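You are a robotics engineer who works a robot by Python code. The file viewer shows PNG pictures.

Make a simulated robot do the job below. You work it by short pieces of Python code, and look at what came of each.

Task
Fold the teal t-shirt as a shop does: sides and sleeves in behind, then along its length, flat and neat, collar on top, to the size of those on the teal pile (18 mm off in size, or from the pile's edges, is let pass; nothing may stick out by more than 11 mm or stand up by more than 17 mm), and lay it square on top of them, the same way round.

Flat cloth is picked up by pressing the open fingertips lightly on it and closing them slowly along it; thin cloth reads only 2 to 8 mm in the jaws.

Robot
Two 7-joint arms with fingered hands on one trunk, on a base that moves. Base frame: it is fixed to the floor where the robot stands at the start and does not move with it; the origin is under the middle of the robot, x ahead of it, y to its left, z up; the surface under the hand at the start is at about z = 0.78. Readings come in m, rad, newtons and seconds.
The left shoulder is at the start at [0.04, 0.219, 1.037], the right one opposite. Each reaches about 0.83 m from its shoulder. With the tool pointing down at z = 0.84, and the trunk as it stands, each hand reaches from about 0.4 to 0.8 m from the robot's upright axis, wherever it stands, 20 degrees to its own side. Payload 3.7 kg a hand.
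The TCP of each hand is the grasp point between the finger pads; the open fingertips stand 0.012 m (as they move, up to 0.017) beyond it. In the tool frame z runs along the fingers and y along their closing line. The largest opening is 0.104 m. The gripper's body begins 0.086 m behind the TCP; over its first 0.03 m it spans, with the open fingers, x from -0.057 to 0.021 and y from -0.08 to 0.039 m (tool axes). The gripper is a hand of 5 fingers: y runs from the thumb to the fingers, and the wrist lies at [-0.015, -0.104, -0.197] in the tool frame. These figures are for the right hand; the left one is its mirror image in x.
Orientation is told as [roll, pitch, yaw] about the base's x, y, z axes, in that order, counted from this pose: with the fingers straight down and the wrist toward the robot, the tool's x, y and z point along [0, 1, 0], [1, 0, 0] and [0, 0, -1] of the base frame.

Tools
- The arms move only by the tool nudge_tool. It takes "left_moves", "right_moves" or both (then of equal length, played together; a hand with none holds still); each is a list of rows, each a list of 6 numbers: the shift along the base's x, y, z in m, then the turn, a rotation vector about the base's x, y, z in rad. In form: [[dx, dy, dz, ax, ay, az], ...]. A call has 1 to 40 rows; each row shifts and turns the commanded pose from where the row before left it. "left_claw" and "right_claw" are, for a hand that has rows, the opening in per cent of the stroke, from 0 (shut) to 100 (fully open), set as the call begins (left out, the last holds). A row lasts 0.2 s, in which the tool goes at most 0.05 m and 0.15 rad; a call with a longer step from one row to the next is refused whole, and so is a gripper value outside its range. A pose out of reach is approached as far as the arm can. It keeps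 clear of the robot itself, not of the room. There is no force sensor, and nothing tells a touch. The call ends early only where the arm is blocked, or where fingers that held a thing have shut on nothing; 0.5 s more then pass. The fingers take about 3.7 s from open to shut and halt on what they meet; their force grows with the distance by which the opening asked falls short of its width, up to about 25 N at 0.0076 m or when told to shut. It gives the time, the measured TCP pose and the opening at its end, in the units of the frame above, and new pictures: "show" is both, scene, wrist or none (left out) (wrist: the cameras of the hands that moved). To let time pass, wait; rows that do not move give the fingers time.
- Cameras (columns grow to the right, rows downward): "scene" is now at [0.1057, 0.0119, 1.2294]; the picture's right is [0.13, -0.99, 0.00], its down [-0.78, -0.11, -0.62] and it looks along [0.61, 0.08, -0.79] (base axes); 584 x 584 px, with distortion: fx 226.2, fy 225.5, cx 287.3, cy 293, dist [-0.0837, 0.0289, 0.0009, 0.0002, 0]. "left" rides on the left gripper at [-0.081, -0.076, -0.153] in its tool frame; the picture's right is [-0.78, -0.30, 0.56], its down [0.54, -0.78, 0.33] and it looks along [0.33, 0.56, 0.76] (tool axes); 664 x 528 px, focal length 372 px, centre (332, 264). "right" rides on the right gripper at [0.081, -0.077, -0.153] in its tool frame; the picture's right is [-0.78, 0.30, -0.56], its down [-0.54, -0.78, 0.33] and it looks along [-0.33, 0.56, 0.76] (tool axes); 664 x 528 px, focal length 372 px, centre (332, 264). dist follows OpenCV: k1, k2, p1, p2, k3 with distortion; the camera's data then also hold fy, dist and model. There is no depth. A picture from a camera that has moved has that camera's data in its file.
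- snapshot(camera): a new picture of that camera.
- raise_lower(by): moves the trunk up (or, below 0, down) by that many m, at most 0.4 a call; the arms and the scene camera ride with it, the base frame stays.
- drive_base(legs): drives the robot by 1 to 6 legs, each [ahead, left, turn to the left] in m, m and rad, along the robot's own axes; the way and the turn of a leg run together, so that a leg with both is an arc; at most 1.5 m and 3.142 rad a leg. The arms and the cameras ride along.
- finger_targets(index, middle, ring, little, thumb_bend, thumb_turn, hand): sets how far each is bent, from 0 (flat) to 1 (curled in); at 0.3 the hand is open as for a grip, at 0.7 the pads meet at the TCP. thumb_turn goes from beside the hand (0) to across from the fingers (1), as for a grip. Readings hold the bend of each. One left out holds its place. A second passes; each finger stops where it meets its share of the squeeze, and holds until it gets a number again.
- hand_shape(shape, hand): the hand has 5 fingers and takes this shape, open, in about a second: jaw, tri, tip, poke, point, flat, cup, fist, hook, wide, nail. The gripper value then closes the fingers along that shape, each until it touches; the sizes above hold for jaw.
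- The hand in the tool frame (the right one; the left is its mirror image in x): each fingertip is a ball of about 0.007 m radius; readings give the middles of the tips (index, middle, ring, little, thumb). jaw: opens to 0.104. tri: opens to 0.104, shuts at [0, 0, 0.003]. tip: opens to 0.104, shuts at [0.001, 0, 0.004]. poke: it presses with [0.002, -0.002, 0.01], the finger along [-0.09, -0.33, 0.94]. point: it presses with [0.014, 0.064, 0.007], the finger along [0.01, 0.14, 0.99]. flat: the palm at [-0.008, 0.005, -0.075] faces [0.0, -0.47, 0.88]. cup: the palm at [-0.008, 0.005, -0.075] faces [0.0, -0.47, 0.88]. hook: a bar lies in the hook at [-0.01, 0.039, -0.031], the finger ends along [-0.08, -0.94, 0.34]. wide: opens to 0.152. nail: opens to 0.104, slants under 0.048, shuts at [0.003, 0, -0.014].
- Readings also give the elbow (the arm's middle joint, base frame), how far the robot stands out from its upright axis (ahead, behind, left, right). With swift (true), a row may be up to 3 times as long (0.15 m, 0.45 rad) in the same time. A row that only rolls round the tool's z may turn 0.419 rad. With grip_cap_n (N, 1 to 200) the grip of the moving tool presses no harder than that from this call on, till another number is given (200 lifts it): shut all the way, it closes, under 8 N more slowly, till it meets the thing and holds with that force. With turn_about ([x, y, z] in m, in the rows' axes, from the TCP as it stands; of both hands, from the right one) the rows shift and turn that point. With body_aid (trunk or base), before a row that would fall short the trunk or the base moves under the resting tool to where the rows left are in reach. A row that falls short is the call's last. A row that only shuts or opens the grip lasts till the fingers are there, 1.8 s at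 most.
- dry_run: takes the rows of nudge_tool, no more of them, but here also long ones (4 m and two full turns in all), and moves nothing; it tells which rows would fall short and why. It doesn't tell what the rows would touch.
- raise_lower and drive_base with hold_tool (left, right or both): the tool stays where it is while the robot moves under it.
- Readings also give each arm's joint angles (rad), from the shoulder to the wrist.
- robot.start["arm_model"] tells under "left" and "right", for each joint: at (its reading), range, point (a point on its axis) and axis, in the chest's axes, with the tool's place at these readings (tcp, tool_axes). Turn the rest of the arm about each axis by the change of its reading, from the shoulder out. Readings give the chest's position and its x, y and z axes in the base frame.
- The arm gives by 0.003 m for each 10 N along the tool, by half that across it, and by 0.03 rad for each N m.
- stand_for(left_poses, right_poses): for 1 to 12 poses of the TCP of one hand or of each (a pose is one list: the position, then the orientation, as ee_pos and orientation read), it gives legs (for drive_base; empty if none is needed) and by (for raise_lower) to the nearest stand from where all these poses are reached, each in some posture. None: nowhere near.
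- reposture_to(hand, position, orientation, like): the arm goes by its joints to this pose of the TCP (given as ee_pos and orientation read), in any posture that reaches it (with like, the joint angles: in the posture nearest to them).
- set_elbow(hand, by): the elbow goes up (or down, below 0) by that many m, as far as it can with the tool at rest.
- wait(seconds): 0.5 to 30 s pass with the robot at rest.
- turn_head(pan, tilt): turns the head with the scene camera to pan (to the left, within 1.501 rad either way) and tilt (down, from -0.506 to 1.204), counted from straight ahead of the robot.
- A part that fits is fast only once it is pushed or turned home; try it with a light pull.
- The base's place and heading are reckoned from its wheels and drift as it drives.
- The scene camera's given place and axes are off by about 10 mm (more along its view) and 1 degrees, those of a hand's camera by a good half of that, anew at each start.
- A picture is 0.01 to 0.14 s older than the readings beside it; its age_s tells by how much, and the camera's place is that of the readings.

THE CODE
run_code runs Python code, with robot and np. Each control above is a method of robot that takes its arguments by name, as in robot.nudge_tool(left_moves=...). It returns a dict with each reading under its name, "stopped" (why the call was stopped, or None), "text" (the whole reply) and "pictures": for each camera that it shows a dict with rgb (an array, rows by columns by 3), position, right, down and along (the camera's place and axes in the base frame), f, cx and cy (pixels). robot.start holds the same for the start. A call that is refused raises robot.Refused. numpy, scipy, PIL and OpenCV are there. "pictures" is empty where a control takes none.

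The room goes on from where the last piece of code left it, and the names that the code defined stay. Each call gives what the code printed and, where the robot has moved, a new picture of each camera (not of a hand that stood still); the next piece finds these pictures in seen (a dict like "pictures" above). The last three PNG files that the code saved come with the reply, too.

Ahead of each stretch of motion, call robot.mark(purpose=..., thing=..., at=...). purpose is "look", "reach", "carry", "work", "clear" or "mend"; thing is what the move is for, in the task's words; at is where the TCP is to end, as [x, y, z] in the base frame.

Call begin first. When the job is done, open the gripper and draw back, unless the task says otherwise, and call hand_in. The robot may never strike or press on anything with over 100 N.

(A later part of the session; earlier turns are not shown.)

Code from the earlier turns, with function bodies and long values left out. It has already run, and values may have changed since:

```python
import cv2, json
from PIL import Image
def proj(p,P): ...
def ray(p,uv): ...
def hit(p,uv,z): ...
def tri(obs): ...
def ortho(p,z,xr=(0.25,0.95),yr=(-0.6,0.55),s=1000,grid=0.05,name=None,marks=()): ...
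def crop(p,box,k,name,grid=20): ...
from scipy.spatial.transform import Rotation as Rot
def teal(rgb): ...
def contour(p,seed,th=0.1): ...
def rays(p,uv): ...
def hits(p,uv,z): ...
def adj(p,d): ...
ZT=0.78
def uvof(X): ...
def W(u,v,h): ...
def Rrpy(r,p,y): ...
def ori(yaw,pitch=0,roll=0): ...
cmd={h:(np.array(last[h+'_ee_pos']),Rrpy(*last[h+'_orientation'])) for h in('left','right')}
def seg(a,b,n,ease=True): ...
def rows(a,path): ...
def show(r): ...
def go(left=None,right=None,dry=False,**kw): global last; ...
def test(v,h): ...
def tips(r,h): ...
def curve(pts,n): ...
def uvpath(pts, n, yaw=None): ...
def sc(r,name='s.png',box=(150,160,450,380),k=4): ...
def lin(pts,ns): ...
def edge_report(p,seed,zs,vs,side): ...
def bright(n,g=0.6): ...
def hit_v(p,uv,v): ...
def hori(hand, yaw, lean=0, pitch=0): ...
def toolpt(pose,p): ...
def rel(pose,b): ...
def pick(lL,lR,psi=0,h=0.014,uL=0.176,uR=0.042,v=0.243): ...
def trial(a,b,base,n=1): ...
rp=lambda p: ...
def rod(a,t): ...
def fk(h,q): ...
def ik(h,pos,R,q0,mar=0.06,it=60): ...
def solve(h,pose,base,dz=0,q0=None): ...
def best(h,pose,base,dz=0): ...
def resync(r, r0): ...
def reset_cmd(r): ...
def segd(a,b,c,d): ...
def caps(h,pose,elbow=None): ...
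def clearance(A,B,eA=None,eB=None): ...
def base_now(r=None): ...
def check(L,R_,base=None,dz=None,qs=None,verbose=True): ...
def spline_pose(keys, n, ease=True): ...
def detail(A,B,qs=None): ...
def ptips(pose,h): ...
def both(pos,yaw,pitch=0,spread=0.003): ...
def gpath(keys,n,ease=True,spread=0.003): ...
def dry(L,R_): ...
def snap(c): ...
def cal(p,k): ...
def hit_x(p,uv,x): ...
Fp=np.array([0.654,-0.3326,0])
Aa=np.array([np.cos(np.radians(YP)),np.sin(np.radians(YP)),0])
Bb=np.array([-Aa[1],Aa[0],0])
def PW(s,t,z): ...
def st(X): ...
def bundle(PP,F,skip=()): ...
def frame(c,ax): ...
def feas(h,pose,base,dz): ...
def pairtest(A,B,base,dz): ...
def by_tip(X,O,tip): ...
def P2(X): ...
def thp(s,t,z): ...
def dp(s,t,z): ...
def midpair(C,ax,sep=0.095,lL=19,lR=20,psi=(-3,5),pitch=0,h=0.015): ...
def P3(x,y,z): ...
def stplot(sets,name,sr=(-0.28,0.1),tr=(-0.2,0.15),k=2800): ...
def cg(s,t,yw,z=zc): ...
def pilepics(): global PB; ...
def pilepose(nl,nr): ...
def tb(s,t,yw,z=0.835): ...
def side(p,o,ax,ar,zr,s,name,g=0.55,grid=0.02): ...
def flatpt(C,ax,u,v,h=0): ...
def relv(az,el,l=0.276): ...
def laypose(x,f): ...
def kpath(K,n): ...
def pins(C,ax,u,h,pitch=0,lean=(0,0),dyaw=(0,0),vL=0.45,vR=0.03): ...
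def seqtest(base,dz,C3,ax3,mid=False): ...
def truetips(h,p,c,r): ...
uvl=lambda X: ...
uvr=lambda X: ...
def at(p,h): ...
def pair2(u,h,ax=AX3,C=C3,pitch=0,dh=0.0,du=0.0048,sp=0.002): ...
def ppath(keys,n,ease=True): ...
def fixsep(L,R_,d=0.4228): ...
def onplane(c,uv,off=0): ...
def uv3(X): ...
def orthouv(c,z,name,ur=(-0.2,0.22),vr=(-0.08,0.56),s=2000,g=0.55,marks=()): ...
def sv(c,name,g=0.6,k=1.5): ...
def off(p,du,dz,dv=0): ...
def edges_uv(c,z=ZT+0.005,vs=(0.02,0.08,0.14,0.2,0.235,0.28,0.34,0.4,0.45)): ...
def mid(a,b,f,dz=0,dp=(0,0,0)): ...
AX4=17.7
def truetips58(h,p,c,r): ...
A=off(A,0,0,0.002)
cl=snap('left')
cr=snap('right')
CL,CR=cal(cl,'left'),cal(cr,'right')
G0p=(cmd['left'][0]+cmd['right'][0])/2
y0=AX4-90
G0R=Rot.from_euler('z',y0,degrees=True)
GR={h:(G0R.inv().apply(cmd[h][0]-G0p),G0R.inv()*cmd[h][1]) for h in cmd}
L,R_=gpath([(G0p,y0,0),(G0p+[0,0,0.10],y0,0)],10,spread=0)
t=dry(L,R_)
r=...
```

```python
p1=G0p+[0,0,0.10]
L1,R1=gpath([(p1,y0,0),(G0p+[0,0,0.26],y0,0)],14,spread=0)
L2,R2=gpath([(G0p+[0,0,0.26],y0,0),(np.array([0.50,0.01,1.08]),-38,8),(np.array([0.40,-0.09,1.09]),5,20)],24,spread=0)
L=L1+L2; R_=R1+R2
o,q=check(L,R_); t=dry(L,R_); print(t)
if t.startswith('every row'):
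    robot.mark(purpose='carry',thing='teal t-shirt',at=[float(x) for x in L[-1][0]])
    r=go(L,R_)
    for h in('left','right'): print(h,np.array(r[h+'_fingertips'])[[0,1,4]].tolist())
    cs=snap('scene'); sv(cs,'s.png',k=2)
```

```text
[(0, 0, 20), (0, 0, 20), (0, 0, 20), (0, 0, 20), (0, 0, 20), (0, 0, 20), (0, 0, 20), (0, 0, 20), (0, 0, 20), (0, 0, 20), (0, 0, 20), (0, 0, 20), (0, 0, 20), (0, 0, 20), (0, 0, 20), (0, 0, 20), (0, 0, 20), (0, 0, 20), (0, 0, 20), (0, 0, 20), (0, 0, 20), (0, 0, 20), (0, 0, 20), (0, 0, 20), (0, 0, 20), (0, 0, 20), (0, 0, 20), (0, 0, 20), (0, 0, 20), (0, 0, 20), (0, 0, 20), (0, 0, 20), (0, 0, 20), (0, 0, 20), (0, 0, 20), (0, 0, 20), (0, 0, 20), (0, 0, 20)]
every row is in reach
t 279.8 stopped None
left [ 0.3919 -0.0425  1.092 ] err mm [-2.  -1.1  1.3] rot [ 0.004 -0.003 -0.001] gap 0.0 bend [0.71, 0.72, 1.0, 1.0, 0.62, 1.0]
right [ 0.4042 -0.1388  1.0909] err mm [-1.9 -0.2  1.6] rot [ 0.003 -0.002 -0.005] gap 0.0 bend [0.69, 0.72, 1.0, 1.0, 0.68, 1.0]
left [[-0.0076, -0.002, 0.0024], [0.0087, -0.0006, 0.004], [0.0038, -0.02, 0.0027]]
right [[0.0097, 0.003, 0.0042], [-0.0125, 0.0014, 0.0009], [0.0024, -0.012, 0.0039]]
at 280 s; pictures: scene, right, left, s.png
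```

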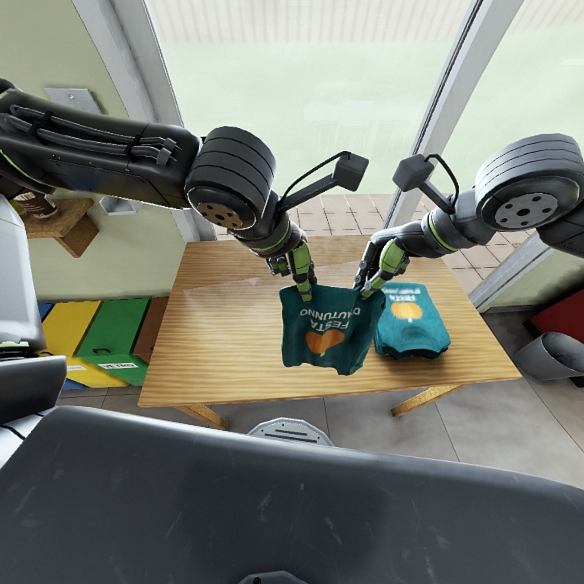

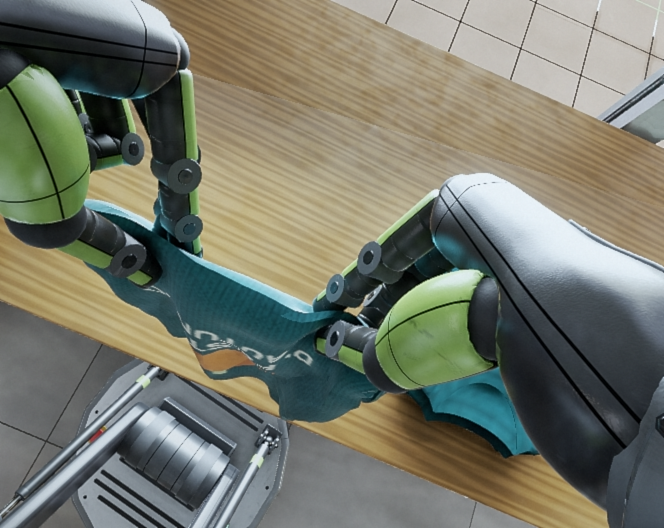

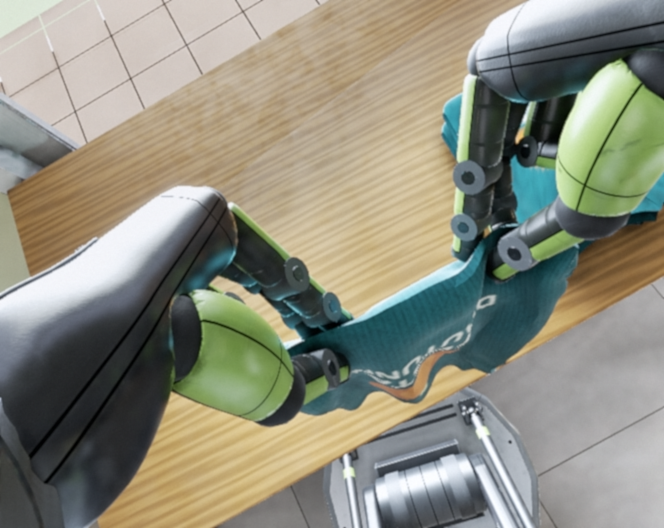

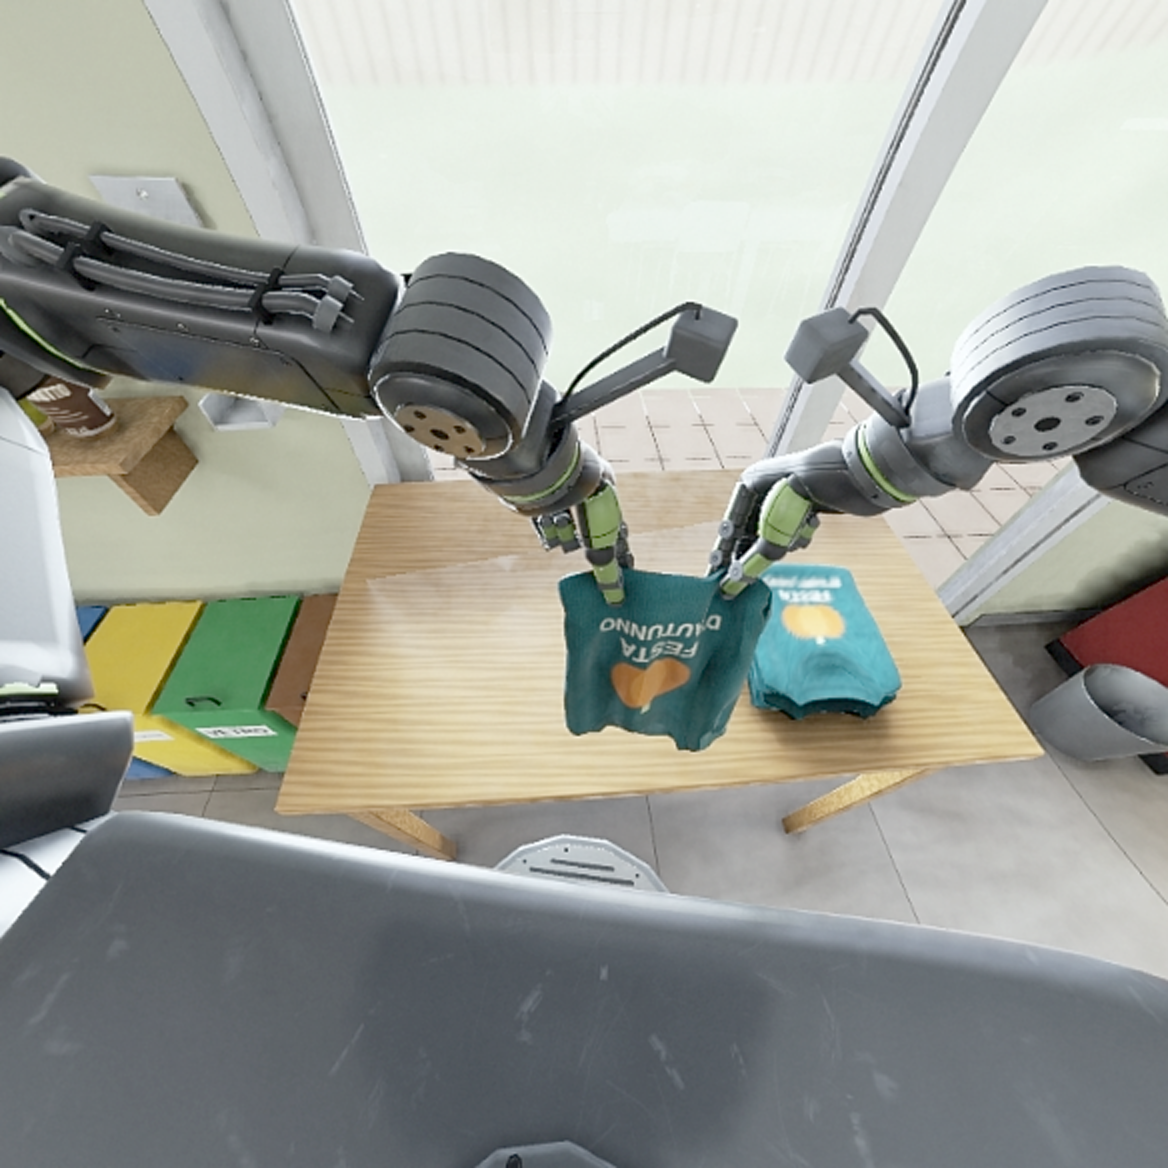

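```python
cl=snap('left'); cr=snap('right'); S=cal(cs,'scene')
pc=(np.array(r['left_ee_pos'])+np.array(r['right_ee_pos']))/2
yv=np.radians(5); ex=np.array([np.cos(yv),np.sin(yv),0]); ey=np.array([-np.sin(yv),np.cos(yv),0])
side(S,np.r_[pc[:2],0]-0.018*ex,-ey,(-0.15,0.15),(0.82,1.14),3000,'a.png',g=0.5)
crop(cs,(265,270,400,390),8,'b.png'); bright('b.png',0.5)
crop(cr,(70,180,420,440),3,'c.png'); bright('c.png',0.5)
```

```text
at 283 s; pictures: a.png, b.png, c.png
```

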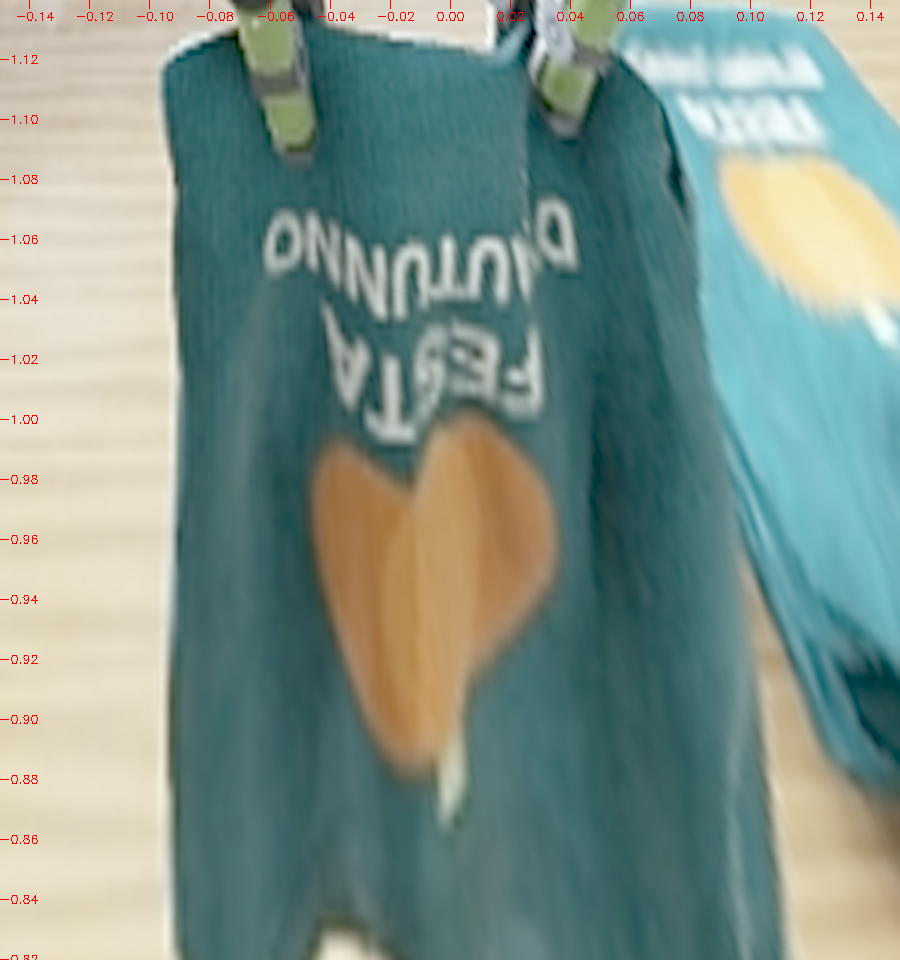

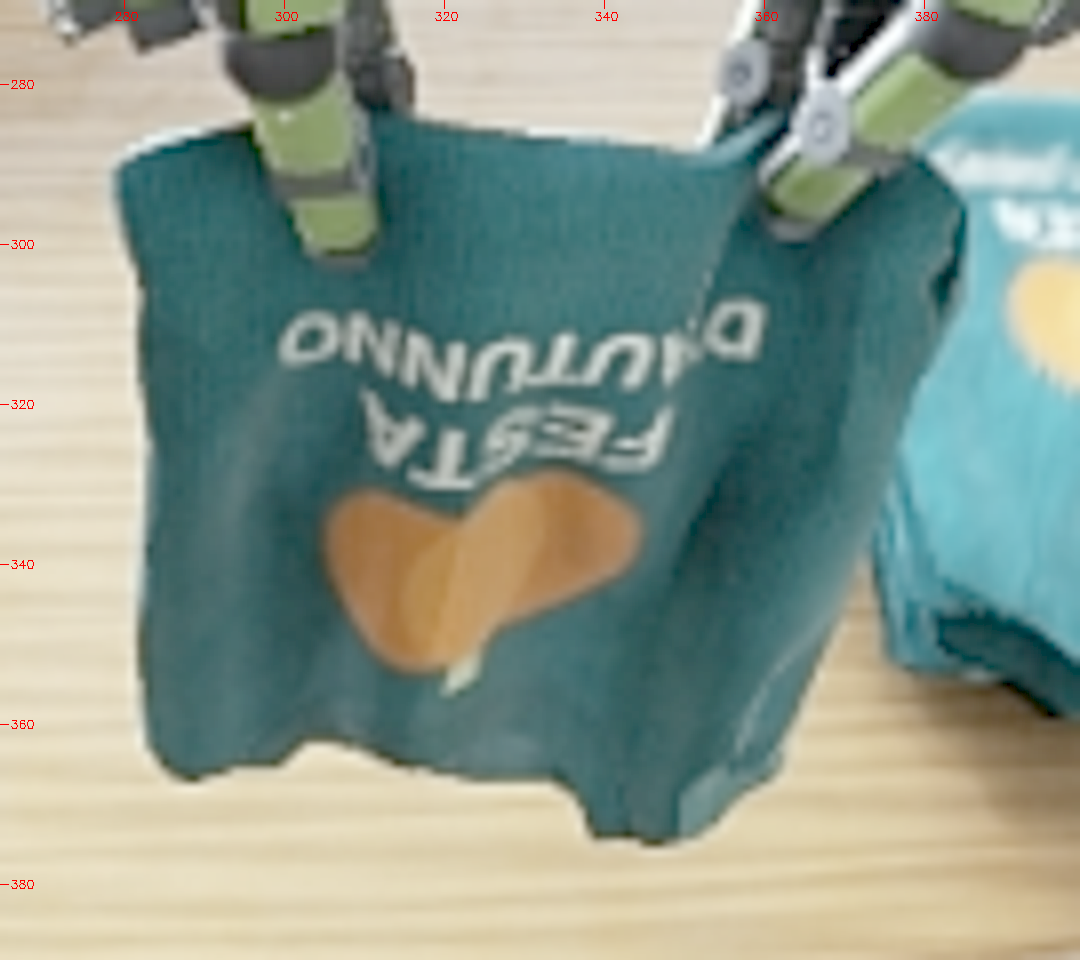

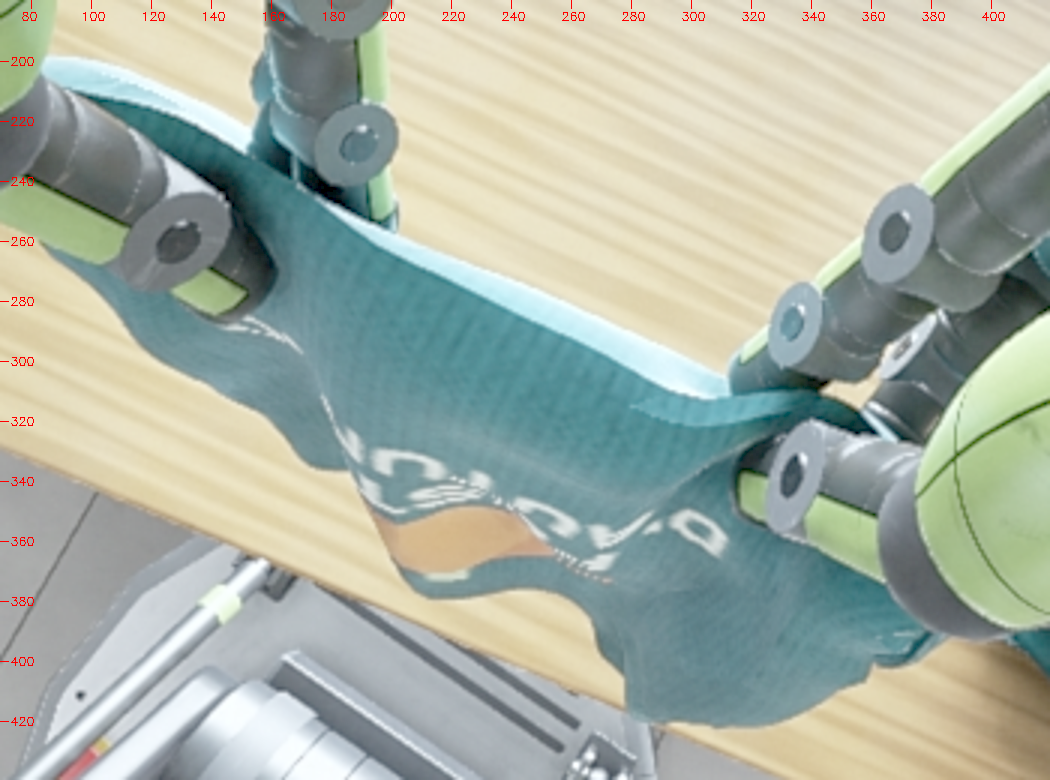

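```python
CL,CR=cal(cl,'left'),cal(cr,'right')
crop(cl,(280,200,610,440),4,'a.png'); bright('a.png',0.6)
crop(cr,(230,330,420,440),6,'c.png'); bright('c.png',0.45)
def rel5(X): d=np.asarray(X)-pc; return np.round([d@ex,d@ey,d[2]],4)
for nm,obs in {'Rneck':[(S,(338.5,374)),(CR,(279,416)),(CL,(489,372))],'Lneck':[(S,(288,367)),(CR,(178,336)),(CL,(352,410))],'stem':[(S,(321.5,355)),(CR,(218,372))],'D':[(S,(356,310.5)),(CR,(302,357)),(CL,(486,302))]}.items():
    X,e=tri(obs); print(nm,rel5(X),np.round(e,4))
```

```text
Rneck [-0.0692 -0.0435 -0.2058] [0.0122 0.0032 0.0099]
Lneck [-0.0485  0.0816 -0.2121] [0.0017 0.0049 0.0055]
stem [-0.051   0.0153 -0.137 ] [0.0015 0.0015]
D [-0.0158 -0.0357 -0.031 ] [0.0003 0.0023 0.0022]
at 283 s; pictures: a.png, c.png
```

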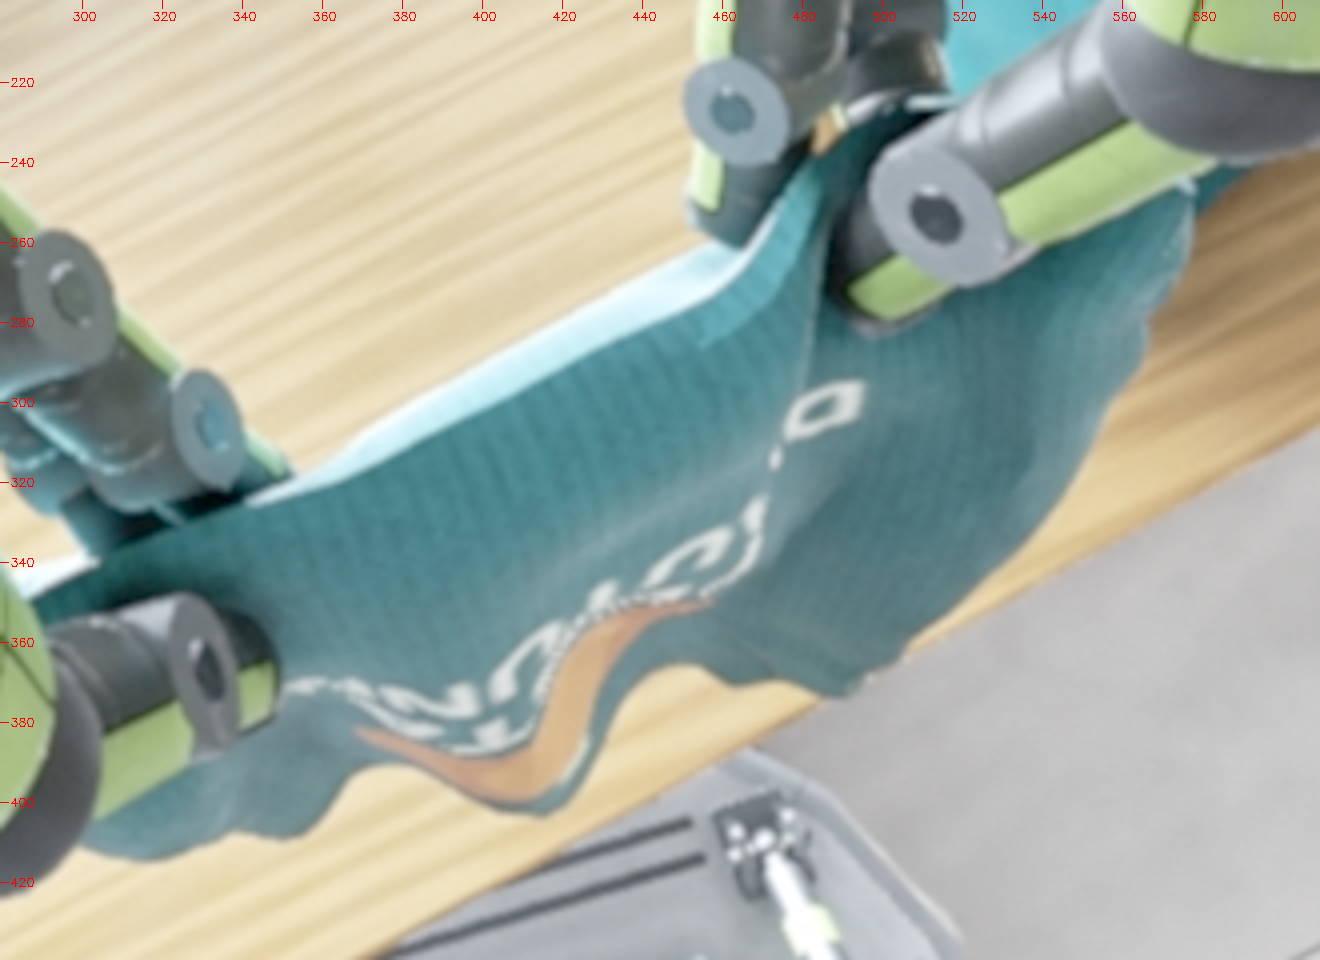

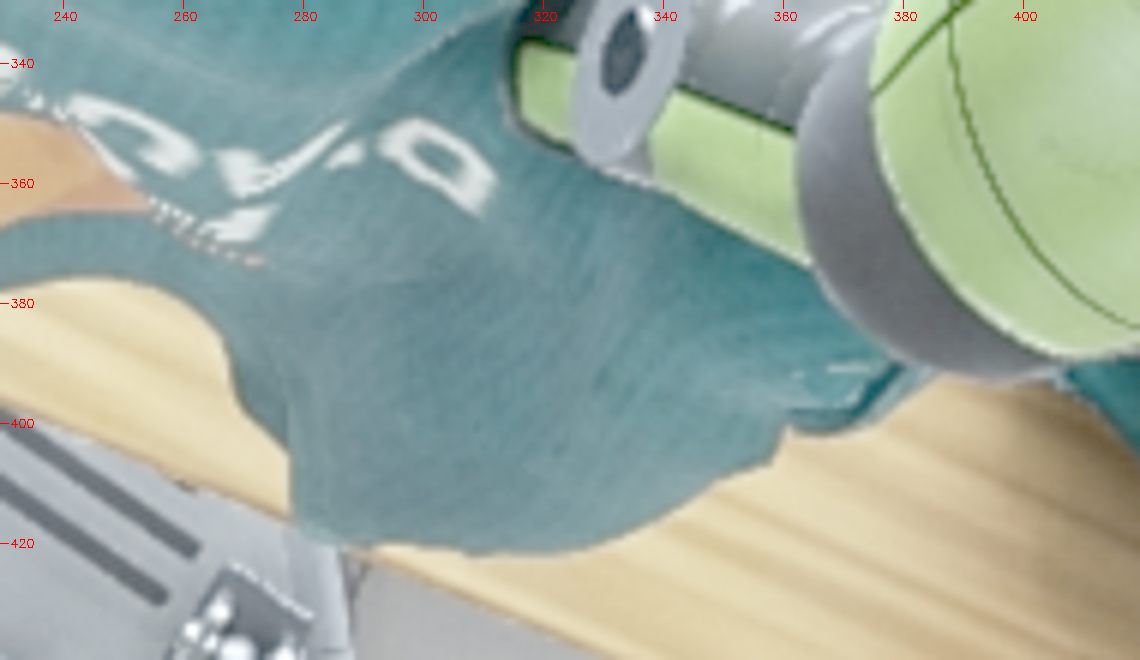

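```python
robot.mark(purpose='carry',thing='teal t-shirt',at=[0.40,-0.345,1.09])
r=robot.drive_base(legs=[[0.015,-0.255,0]]); last=r; reset_cmd(r); show(r); print(base_now(), r['robot x, y, heading'])
cs=snap('scene'); cl=snap('left'); cr=snap('right'); sv(cs,'s.png',k=2)
```

```text
t 285.8 stopped None
left [ 0.3947 -0.3003  1.092 ] err mm [-1.3 -0.6  1. ] rot [0. 0. 0.] gap 0.0 bend [0.71, 0.72, 1.0, 1.0, 0.62, 1.0]
right [ 0.4067 -0.3963  1.0903] err mm [-1.3 -0.6  1. ] rot [0. 0. 0.] gap 0.0 bend [0.69, 0.72, 1.0, 1.0, 0.68, 1.0]
((0.065, -0.2814, np.float64(-3.036676314193363)), 0.14559999999999995) [0.0645, -0.2783, -0.053]
at 287 s; pictures: scene, right, left, s.png
```

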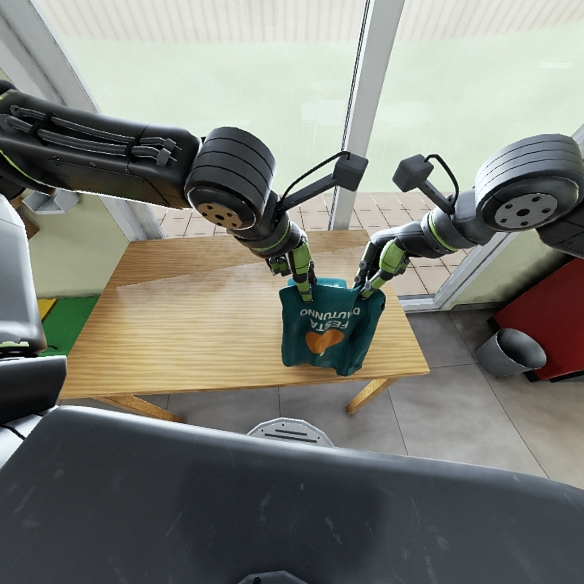

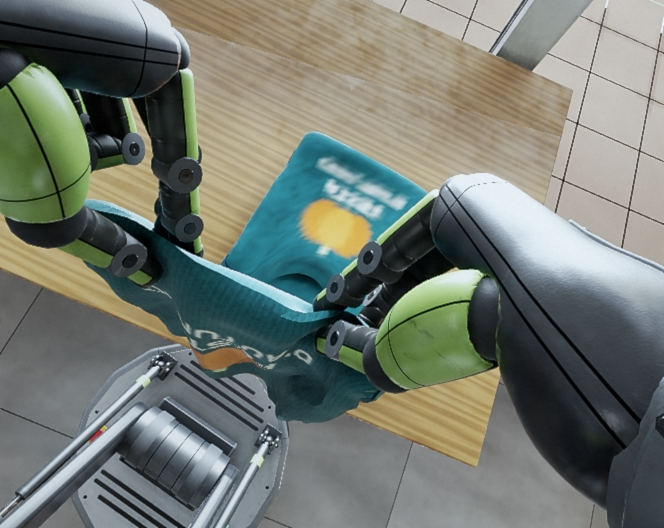

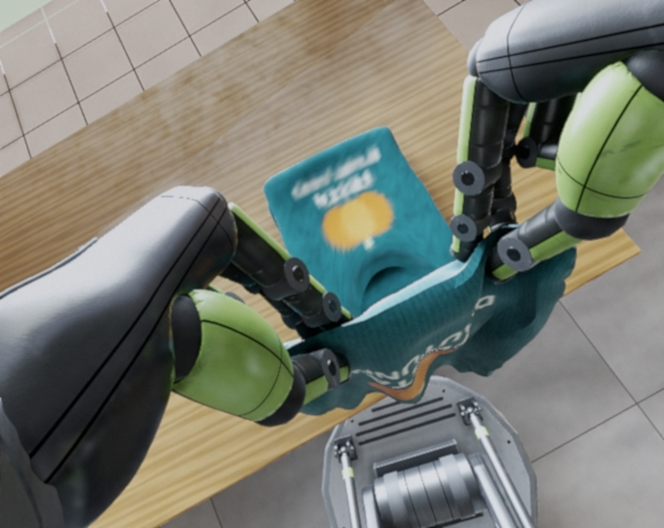

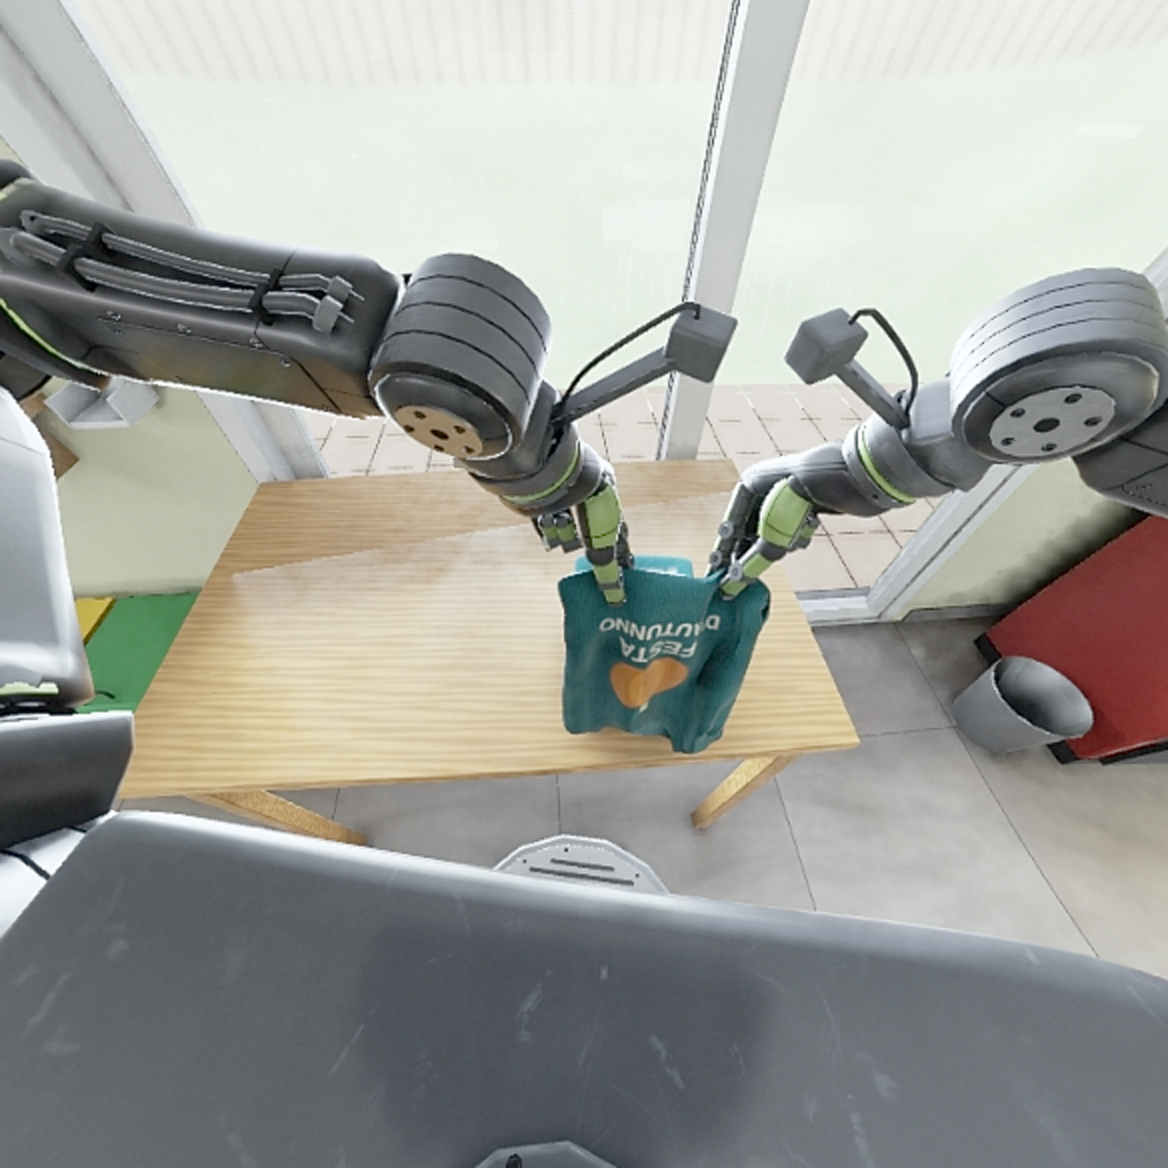

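```python
def orthost(c,z,name,sr=(-0.31,0.06),tr=(-0.16,0.16),s=2600,g=0.55,marks=(),save=True):
    ss=np.arange(sr[1],sr[0],-1/s); ts=np.arange(tr[1],tr[0],-1/s); Ss,Tt=np.meshgrid(ss,ts,indexing='ij')
    P=np.r_[Fp[:2],z]+Ss[...,None]*Aa+Tt[...,None]*Bb
    q=proj(c,P).astype(np.float32); im=cv2.remap(np.ascontiguousarray(c['rgb']),q[...,0],q[...,1],cv2.INTER_CUBIC); im=(255*(im/255.)**g).astype(np.uint8); ov=im.copy()
    for u in np.arange(np.ceil(sr[0]/0.05)*0.05,sr[1],0.05): y=int((sr[1]-u)*s); cv2.line(ov,(0,y),(im.shape[1],y),(255,255,255),1); [cv2.putText(i,'%.2f'%u,(2,y-2),0,0.45,(255,0,0),1) for i in(im,ov)]
    for v in np.arange(np.ceil(tr[0]/0.05)*0.05,tr[1],0.05): x=int((tr[1]-v)*s); cv2.line(ov,(x,0),(x,im.shape[0]),(255,255,255),1); [cv2.putText(i,'%.2f'%v,(x+2,12),0,0.45,(255,0,0),1) for i in(im,ov)]
    im=cv2.addWeighted(im,0.65,ov,0.35,0)
    if save: Image.fromarray(im).save(name)
    return im
S,CL,CR=cal(cs,'scene'),cal(cl,'left'),cal(cr,'right')
orthost(S,0.838,'a.png'); orthost(CL,0.838,'b.png'); orthost(CR,0.838,'c.png')
pc=(np.array(r['left_ee_pos'])+np.array(r['right_ee_pos']))/2; print(st(pc),st(r['left_ee_pos']),st(r['right_ee_pos']))
```

```text
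[-0.25368045  0.00732185] [-0.25530539  0.05566809] [-0.25205551 -0.0410244 ]
at 287 s; pictures: a.png, b.png, c.png
```

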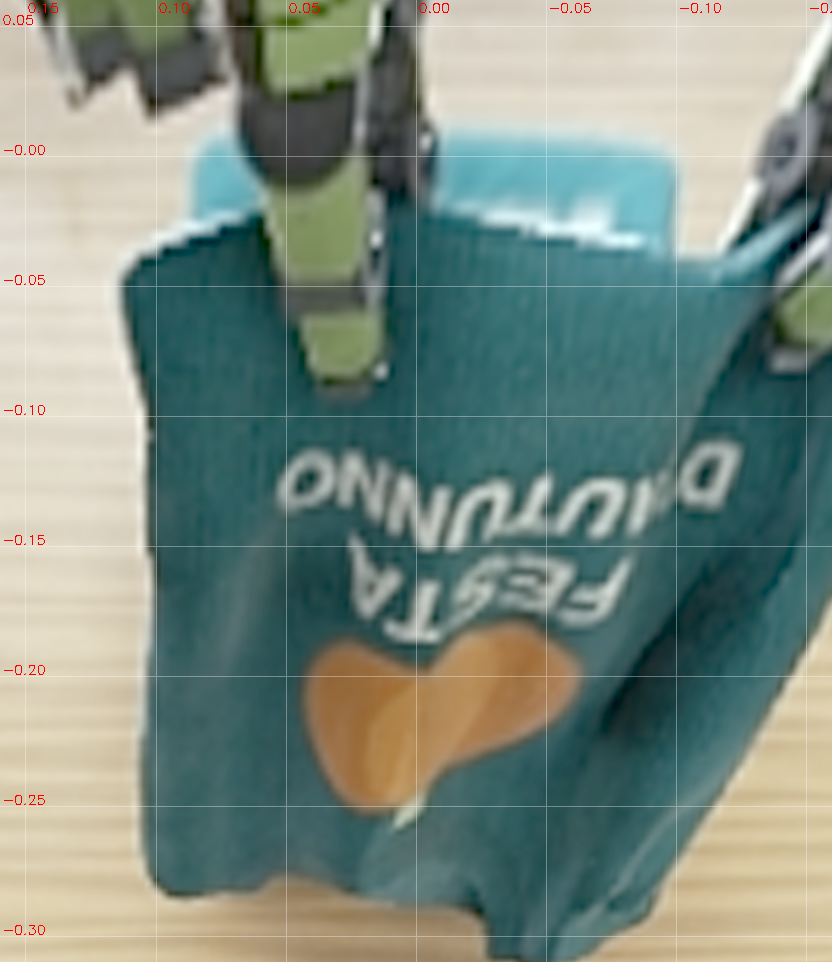

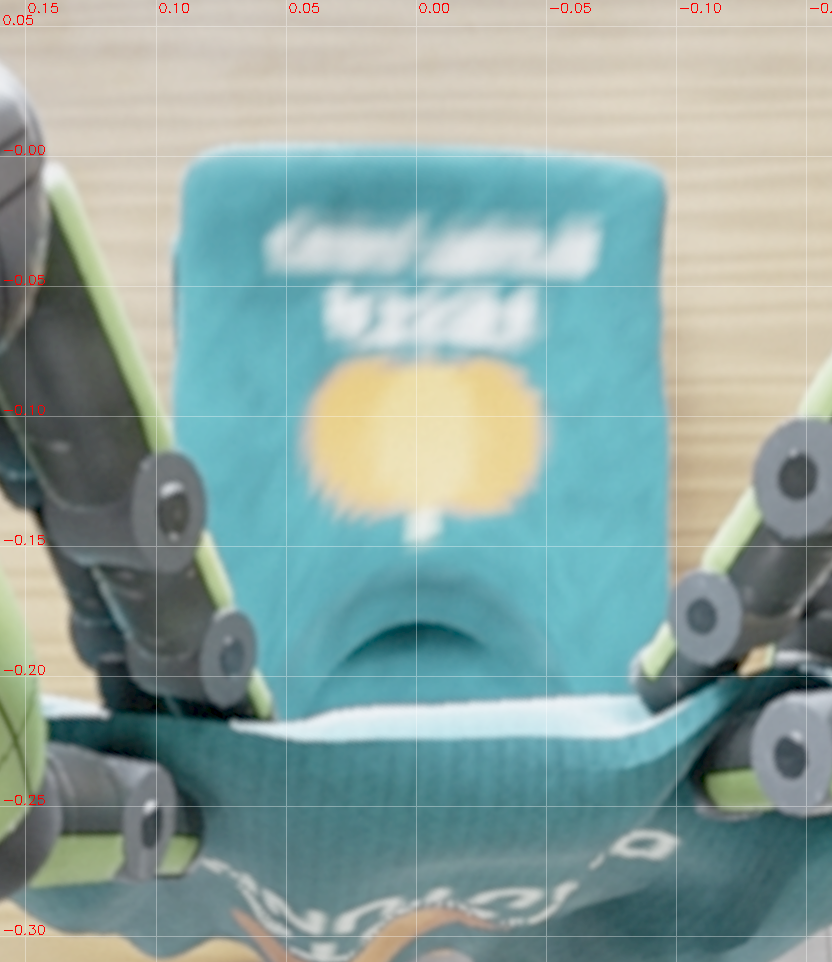

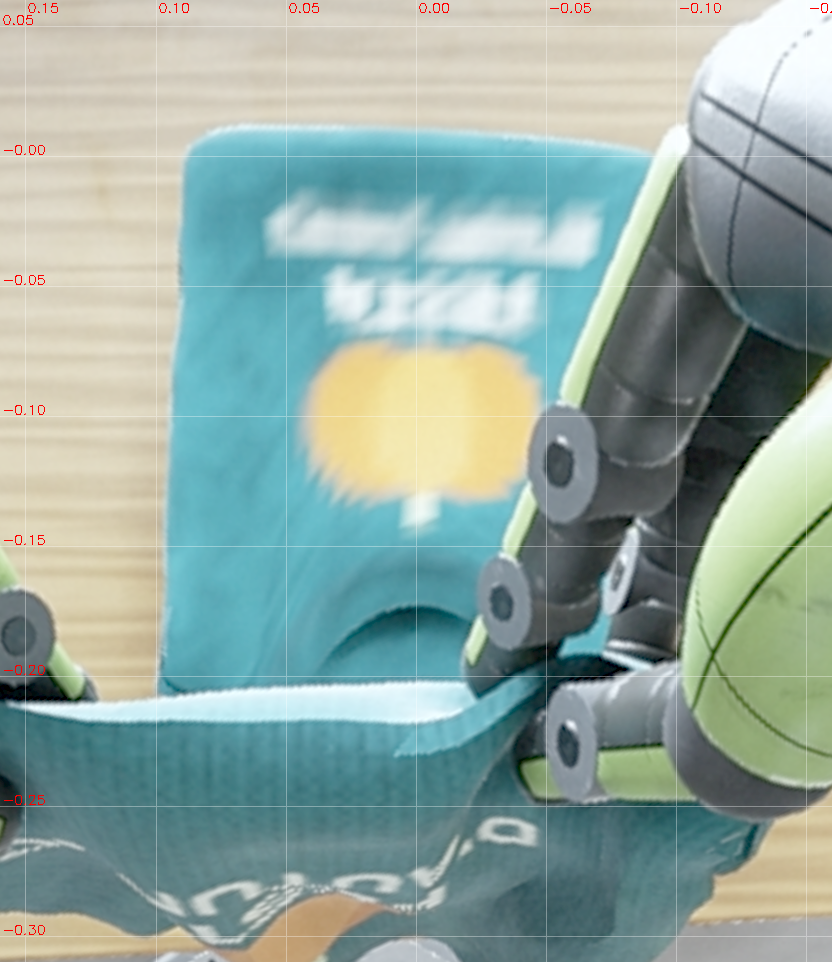

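```python
crop(cs,(265,270,400,390),8,'b.png'); bright('b.png',0.5)
for nm,px,z in[('Lcorner',(281.5,362),0.895),('Lneck',(287,366.5),0.875),('Rneck',(337,375),0.875),('Rcorner',(361,368),0.895),('Ltop',(279.5,291),1.108),('Rtop',(385,297),1.095),('Lthumb',(307,299),1.088),('Rthumb',(364,296),1.088)]:
    print(nm,st(hit(S,px,z)).round(4))
print('thumbs reckoned',[(st(tips(r,h)[4]).round(4),tips(r,h)[4][2].round(4)) for h in('left','right')])
print(st(S['position']),S['position'])
```

```text
Lcorner [-0.2957  0.1035]
Lneck [-0.2988  0.0912]
Rneck [-0.3203 -0.0208]
Rcorner [-0.3125 -0.0717]
Ltop [-0.2641  0.1042]
Rtop [-0.2672 -0.0665]
Lthumb [-0.265  0.06 ]
Rthumb [-0.2595 -0.0353]
thumbs reckoned [(array([-0.2753,  0.0596]), np.float64(1.0943)), (array([-0.264 , -0.0395]), np.float64(1.0915))]
[-0.48376995  0.0975643 ] [ 0.16337855 -0.27928256  1.38163483]
at 287 s; pictures: b.png
```

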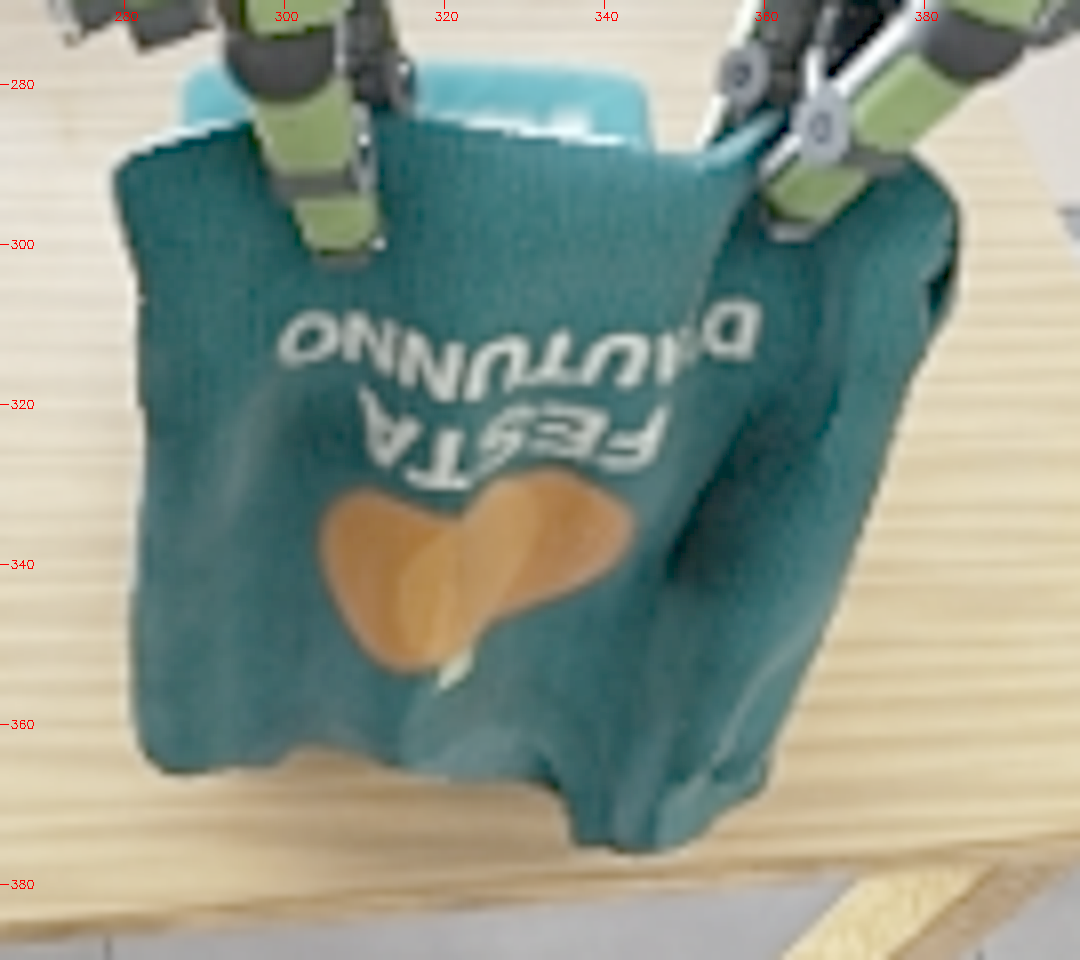

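```python
GR0=dict(GR)
GR={'left':(GR0['left'][0]+np.array([0.004,0,0]),GR0['left'][1]),'right':(GR0['right'][0]+np.array([-0.004,0,0]),GR0['right'][1])}
pcm=(cmd['left'][0]+cmd['right'][0])/2
YL=4.7; T0=-0.008
def K(s,z,p,t=None,y=None): return (PW(s,T0 if t is None else t,0)*[1,1,0]+[0,0,z],YL if y is None else y,p)
keys=[(pcm,4.7,20),K(-0.283,1.078,25),K(-0.281,1.035,26),K(-0.262,1.013,27),K(-0.21,1.005,30),K(-0.14,0.975,34)]
L,R_=gpath(keys,30,spread=0.003)
# blend the small change of the grip layout in over the first rows
b0=both(pcm,4.7,20,0.003)
for i in range(8):
    w=1-(i+1)/8
    L[i]=(L[i][0]+w*(cmd['left'][0]-b0[0][0]),L[i][1]); R_[i]=(R_[i][0]+w*(cmd['right'][0]-b0[1][0]),R_[i][1])
print((cmd['left'][0]-b0[0][0]).round(4),(cmd['right'][0]-b0[1][0]).round(4),(cmd['left'][1]*b0[0][1].inv()).as_rotvec().round(3),(cmd['right'][1]*b0[1][1].inv()).as_rotvec().round(3))
o,q=check(L,R_); t=dry(L,R_); print(t)
L2,R2=gpath([K(-0.14,0.975,34),K(-0.08,0.927,38),K(-0.038,0.886,41),K(-0.024,0.873,42)],14); o,q=check(L2,R2,qs=q)
for h,p in(('left',L2[-1]),('right',R2[-1])):
    print(h,[ (st(toolpt(p,x)).round(3).tolist(),toolpt(p,x)[2].round(4)) for x in r[h+'_fingertips']])
```

```text
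[-0.0037 -0.0024  0.0015] [ 0.0037  0.0024 -0.0015] [ 0.003 -0.001 -0.   ] [ 0.004 -0.001 -0.004]
[(0, 0, 19), (0, 0, 20), (0, 0, 20), (0, 0, 21), (0, 0, 21), (0, 0, 22), (0, 0, 22), (0, 0, 23), (0, 0, 23), (0, 0, 23), (0, 0, 23), (0, 0, 23), (0, 0, 23), (0, 0, 23), (0, 0, 23), (0, 0, 23), (0, 0, 23), (0, 0, 23), (0, 0, 23), (0, 0, 23), (0, 0, 23), (0, 0, 23), (0, 0, 23), (0, 0, 23), (0, 0, 23), (0, 0, 23), (0, 0, 23), (0, 0, 23), (0, 0, 23), (0, 0, 23)]
every row is in reach
[(0, 0, 23), (0, 0, 23), (0, 0, 23), (0, 0, 23), (0, 0, 23), (0, 0, 23), (0, 0, 23), (0, 0, 23), (0, 0, 23), (0, 0, 23), (0, 0, 23), (0, 0, 23), (0, 0, 23), (0, 0, 23)]
left [([-0.024, 0.035], np.float64(0.8734)), ([-0.026, 0.049], np.float64(0.8667)), ([0.011, 0.086], np.float64(0.9154)), ([0.01, 0.101], np.float64(0.9155)), ([-0.04, 0.046], np.float64(0.8813))]
right [([-0.025, -0.048], np.float64(0.8726)), ([-0.027, -0.07], np.float64(0.8688)), ([0.006, -0.105], np.float64(0.9144)), ([0.007, -0.119], np.float64(0.9154)), ([-0.037, -0.057], np.float64(0.8799))]
at 289 s; pictures: scene
```

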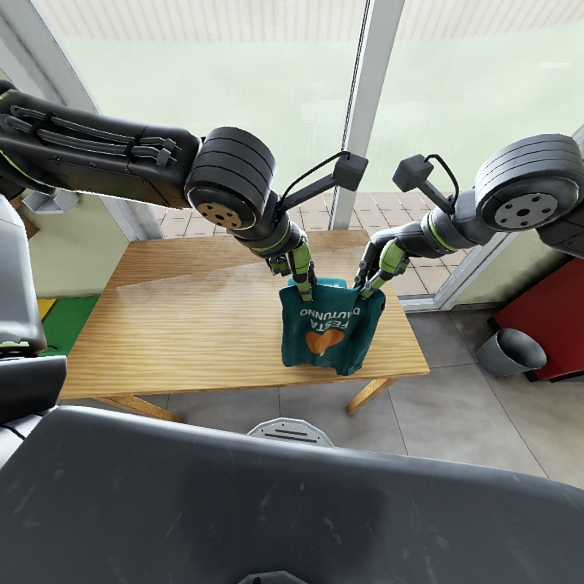

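```python
robot.mark(purpose='carry',thing='teal t-shirt',at=[float(x) for x in L2[-1][0]])
r=go(L,R_)
cs=snap('scene'); cl=snap('left'); cr=snap('right'); S,CL,CR=cal(cs,'scene'),cal(cl,'left'),cal(cr,'right')
crop(cs,(255,235,400,385),7,'a.png'); bright('a.png',0.5)
orthost(S,0.852,'b.png')
```

```text
t 296.0 stopped None
left [ 0.5114 -0.3017  0.9745] err mm [-1.4  1.2  0.6] rot [ 0.002  0.003 -0.001] gap 0.0 bend [0.71, 0.72, 1.0, 1.0, 0.62, 1.0]
right [ 0.5164 -0.4027  0.9772] err mm [-1.4  0.9  1.1] rot [ 0.002 -0.002  0.002] gap 0.0 bend [0.69, 0.72, 1.0, 1.0, 0.68, 1.0]
at 296 s; pictures: scene, right, left, a.png, b.png
```

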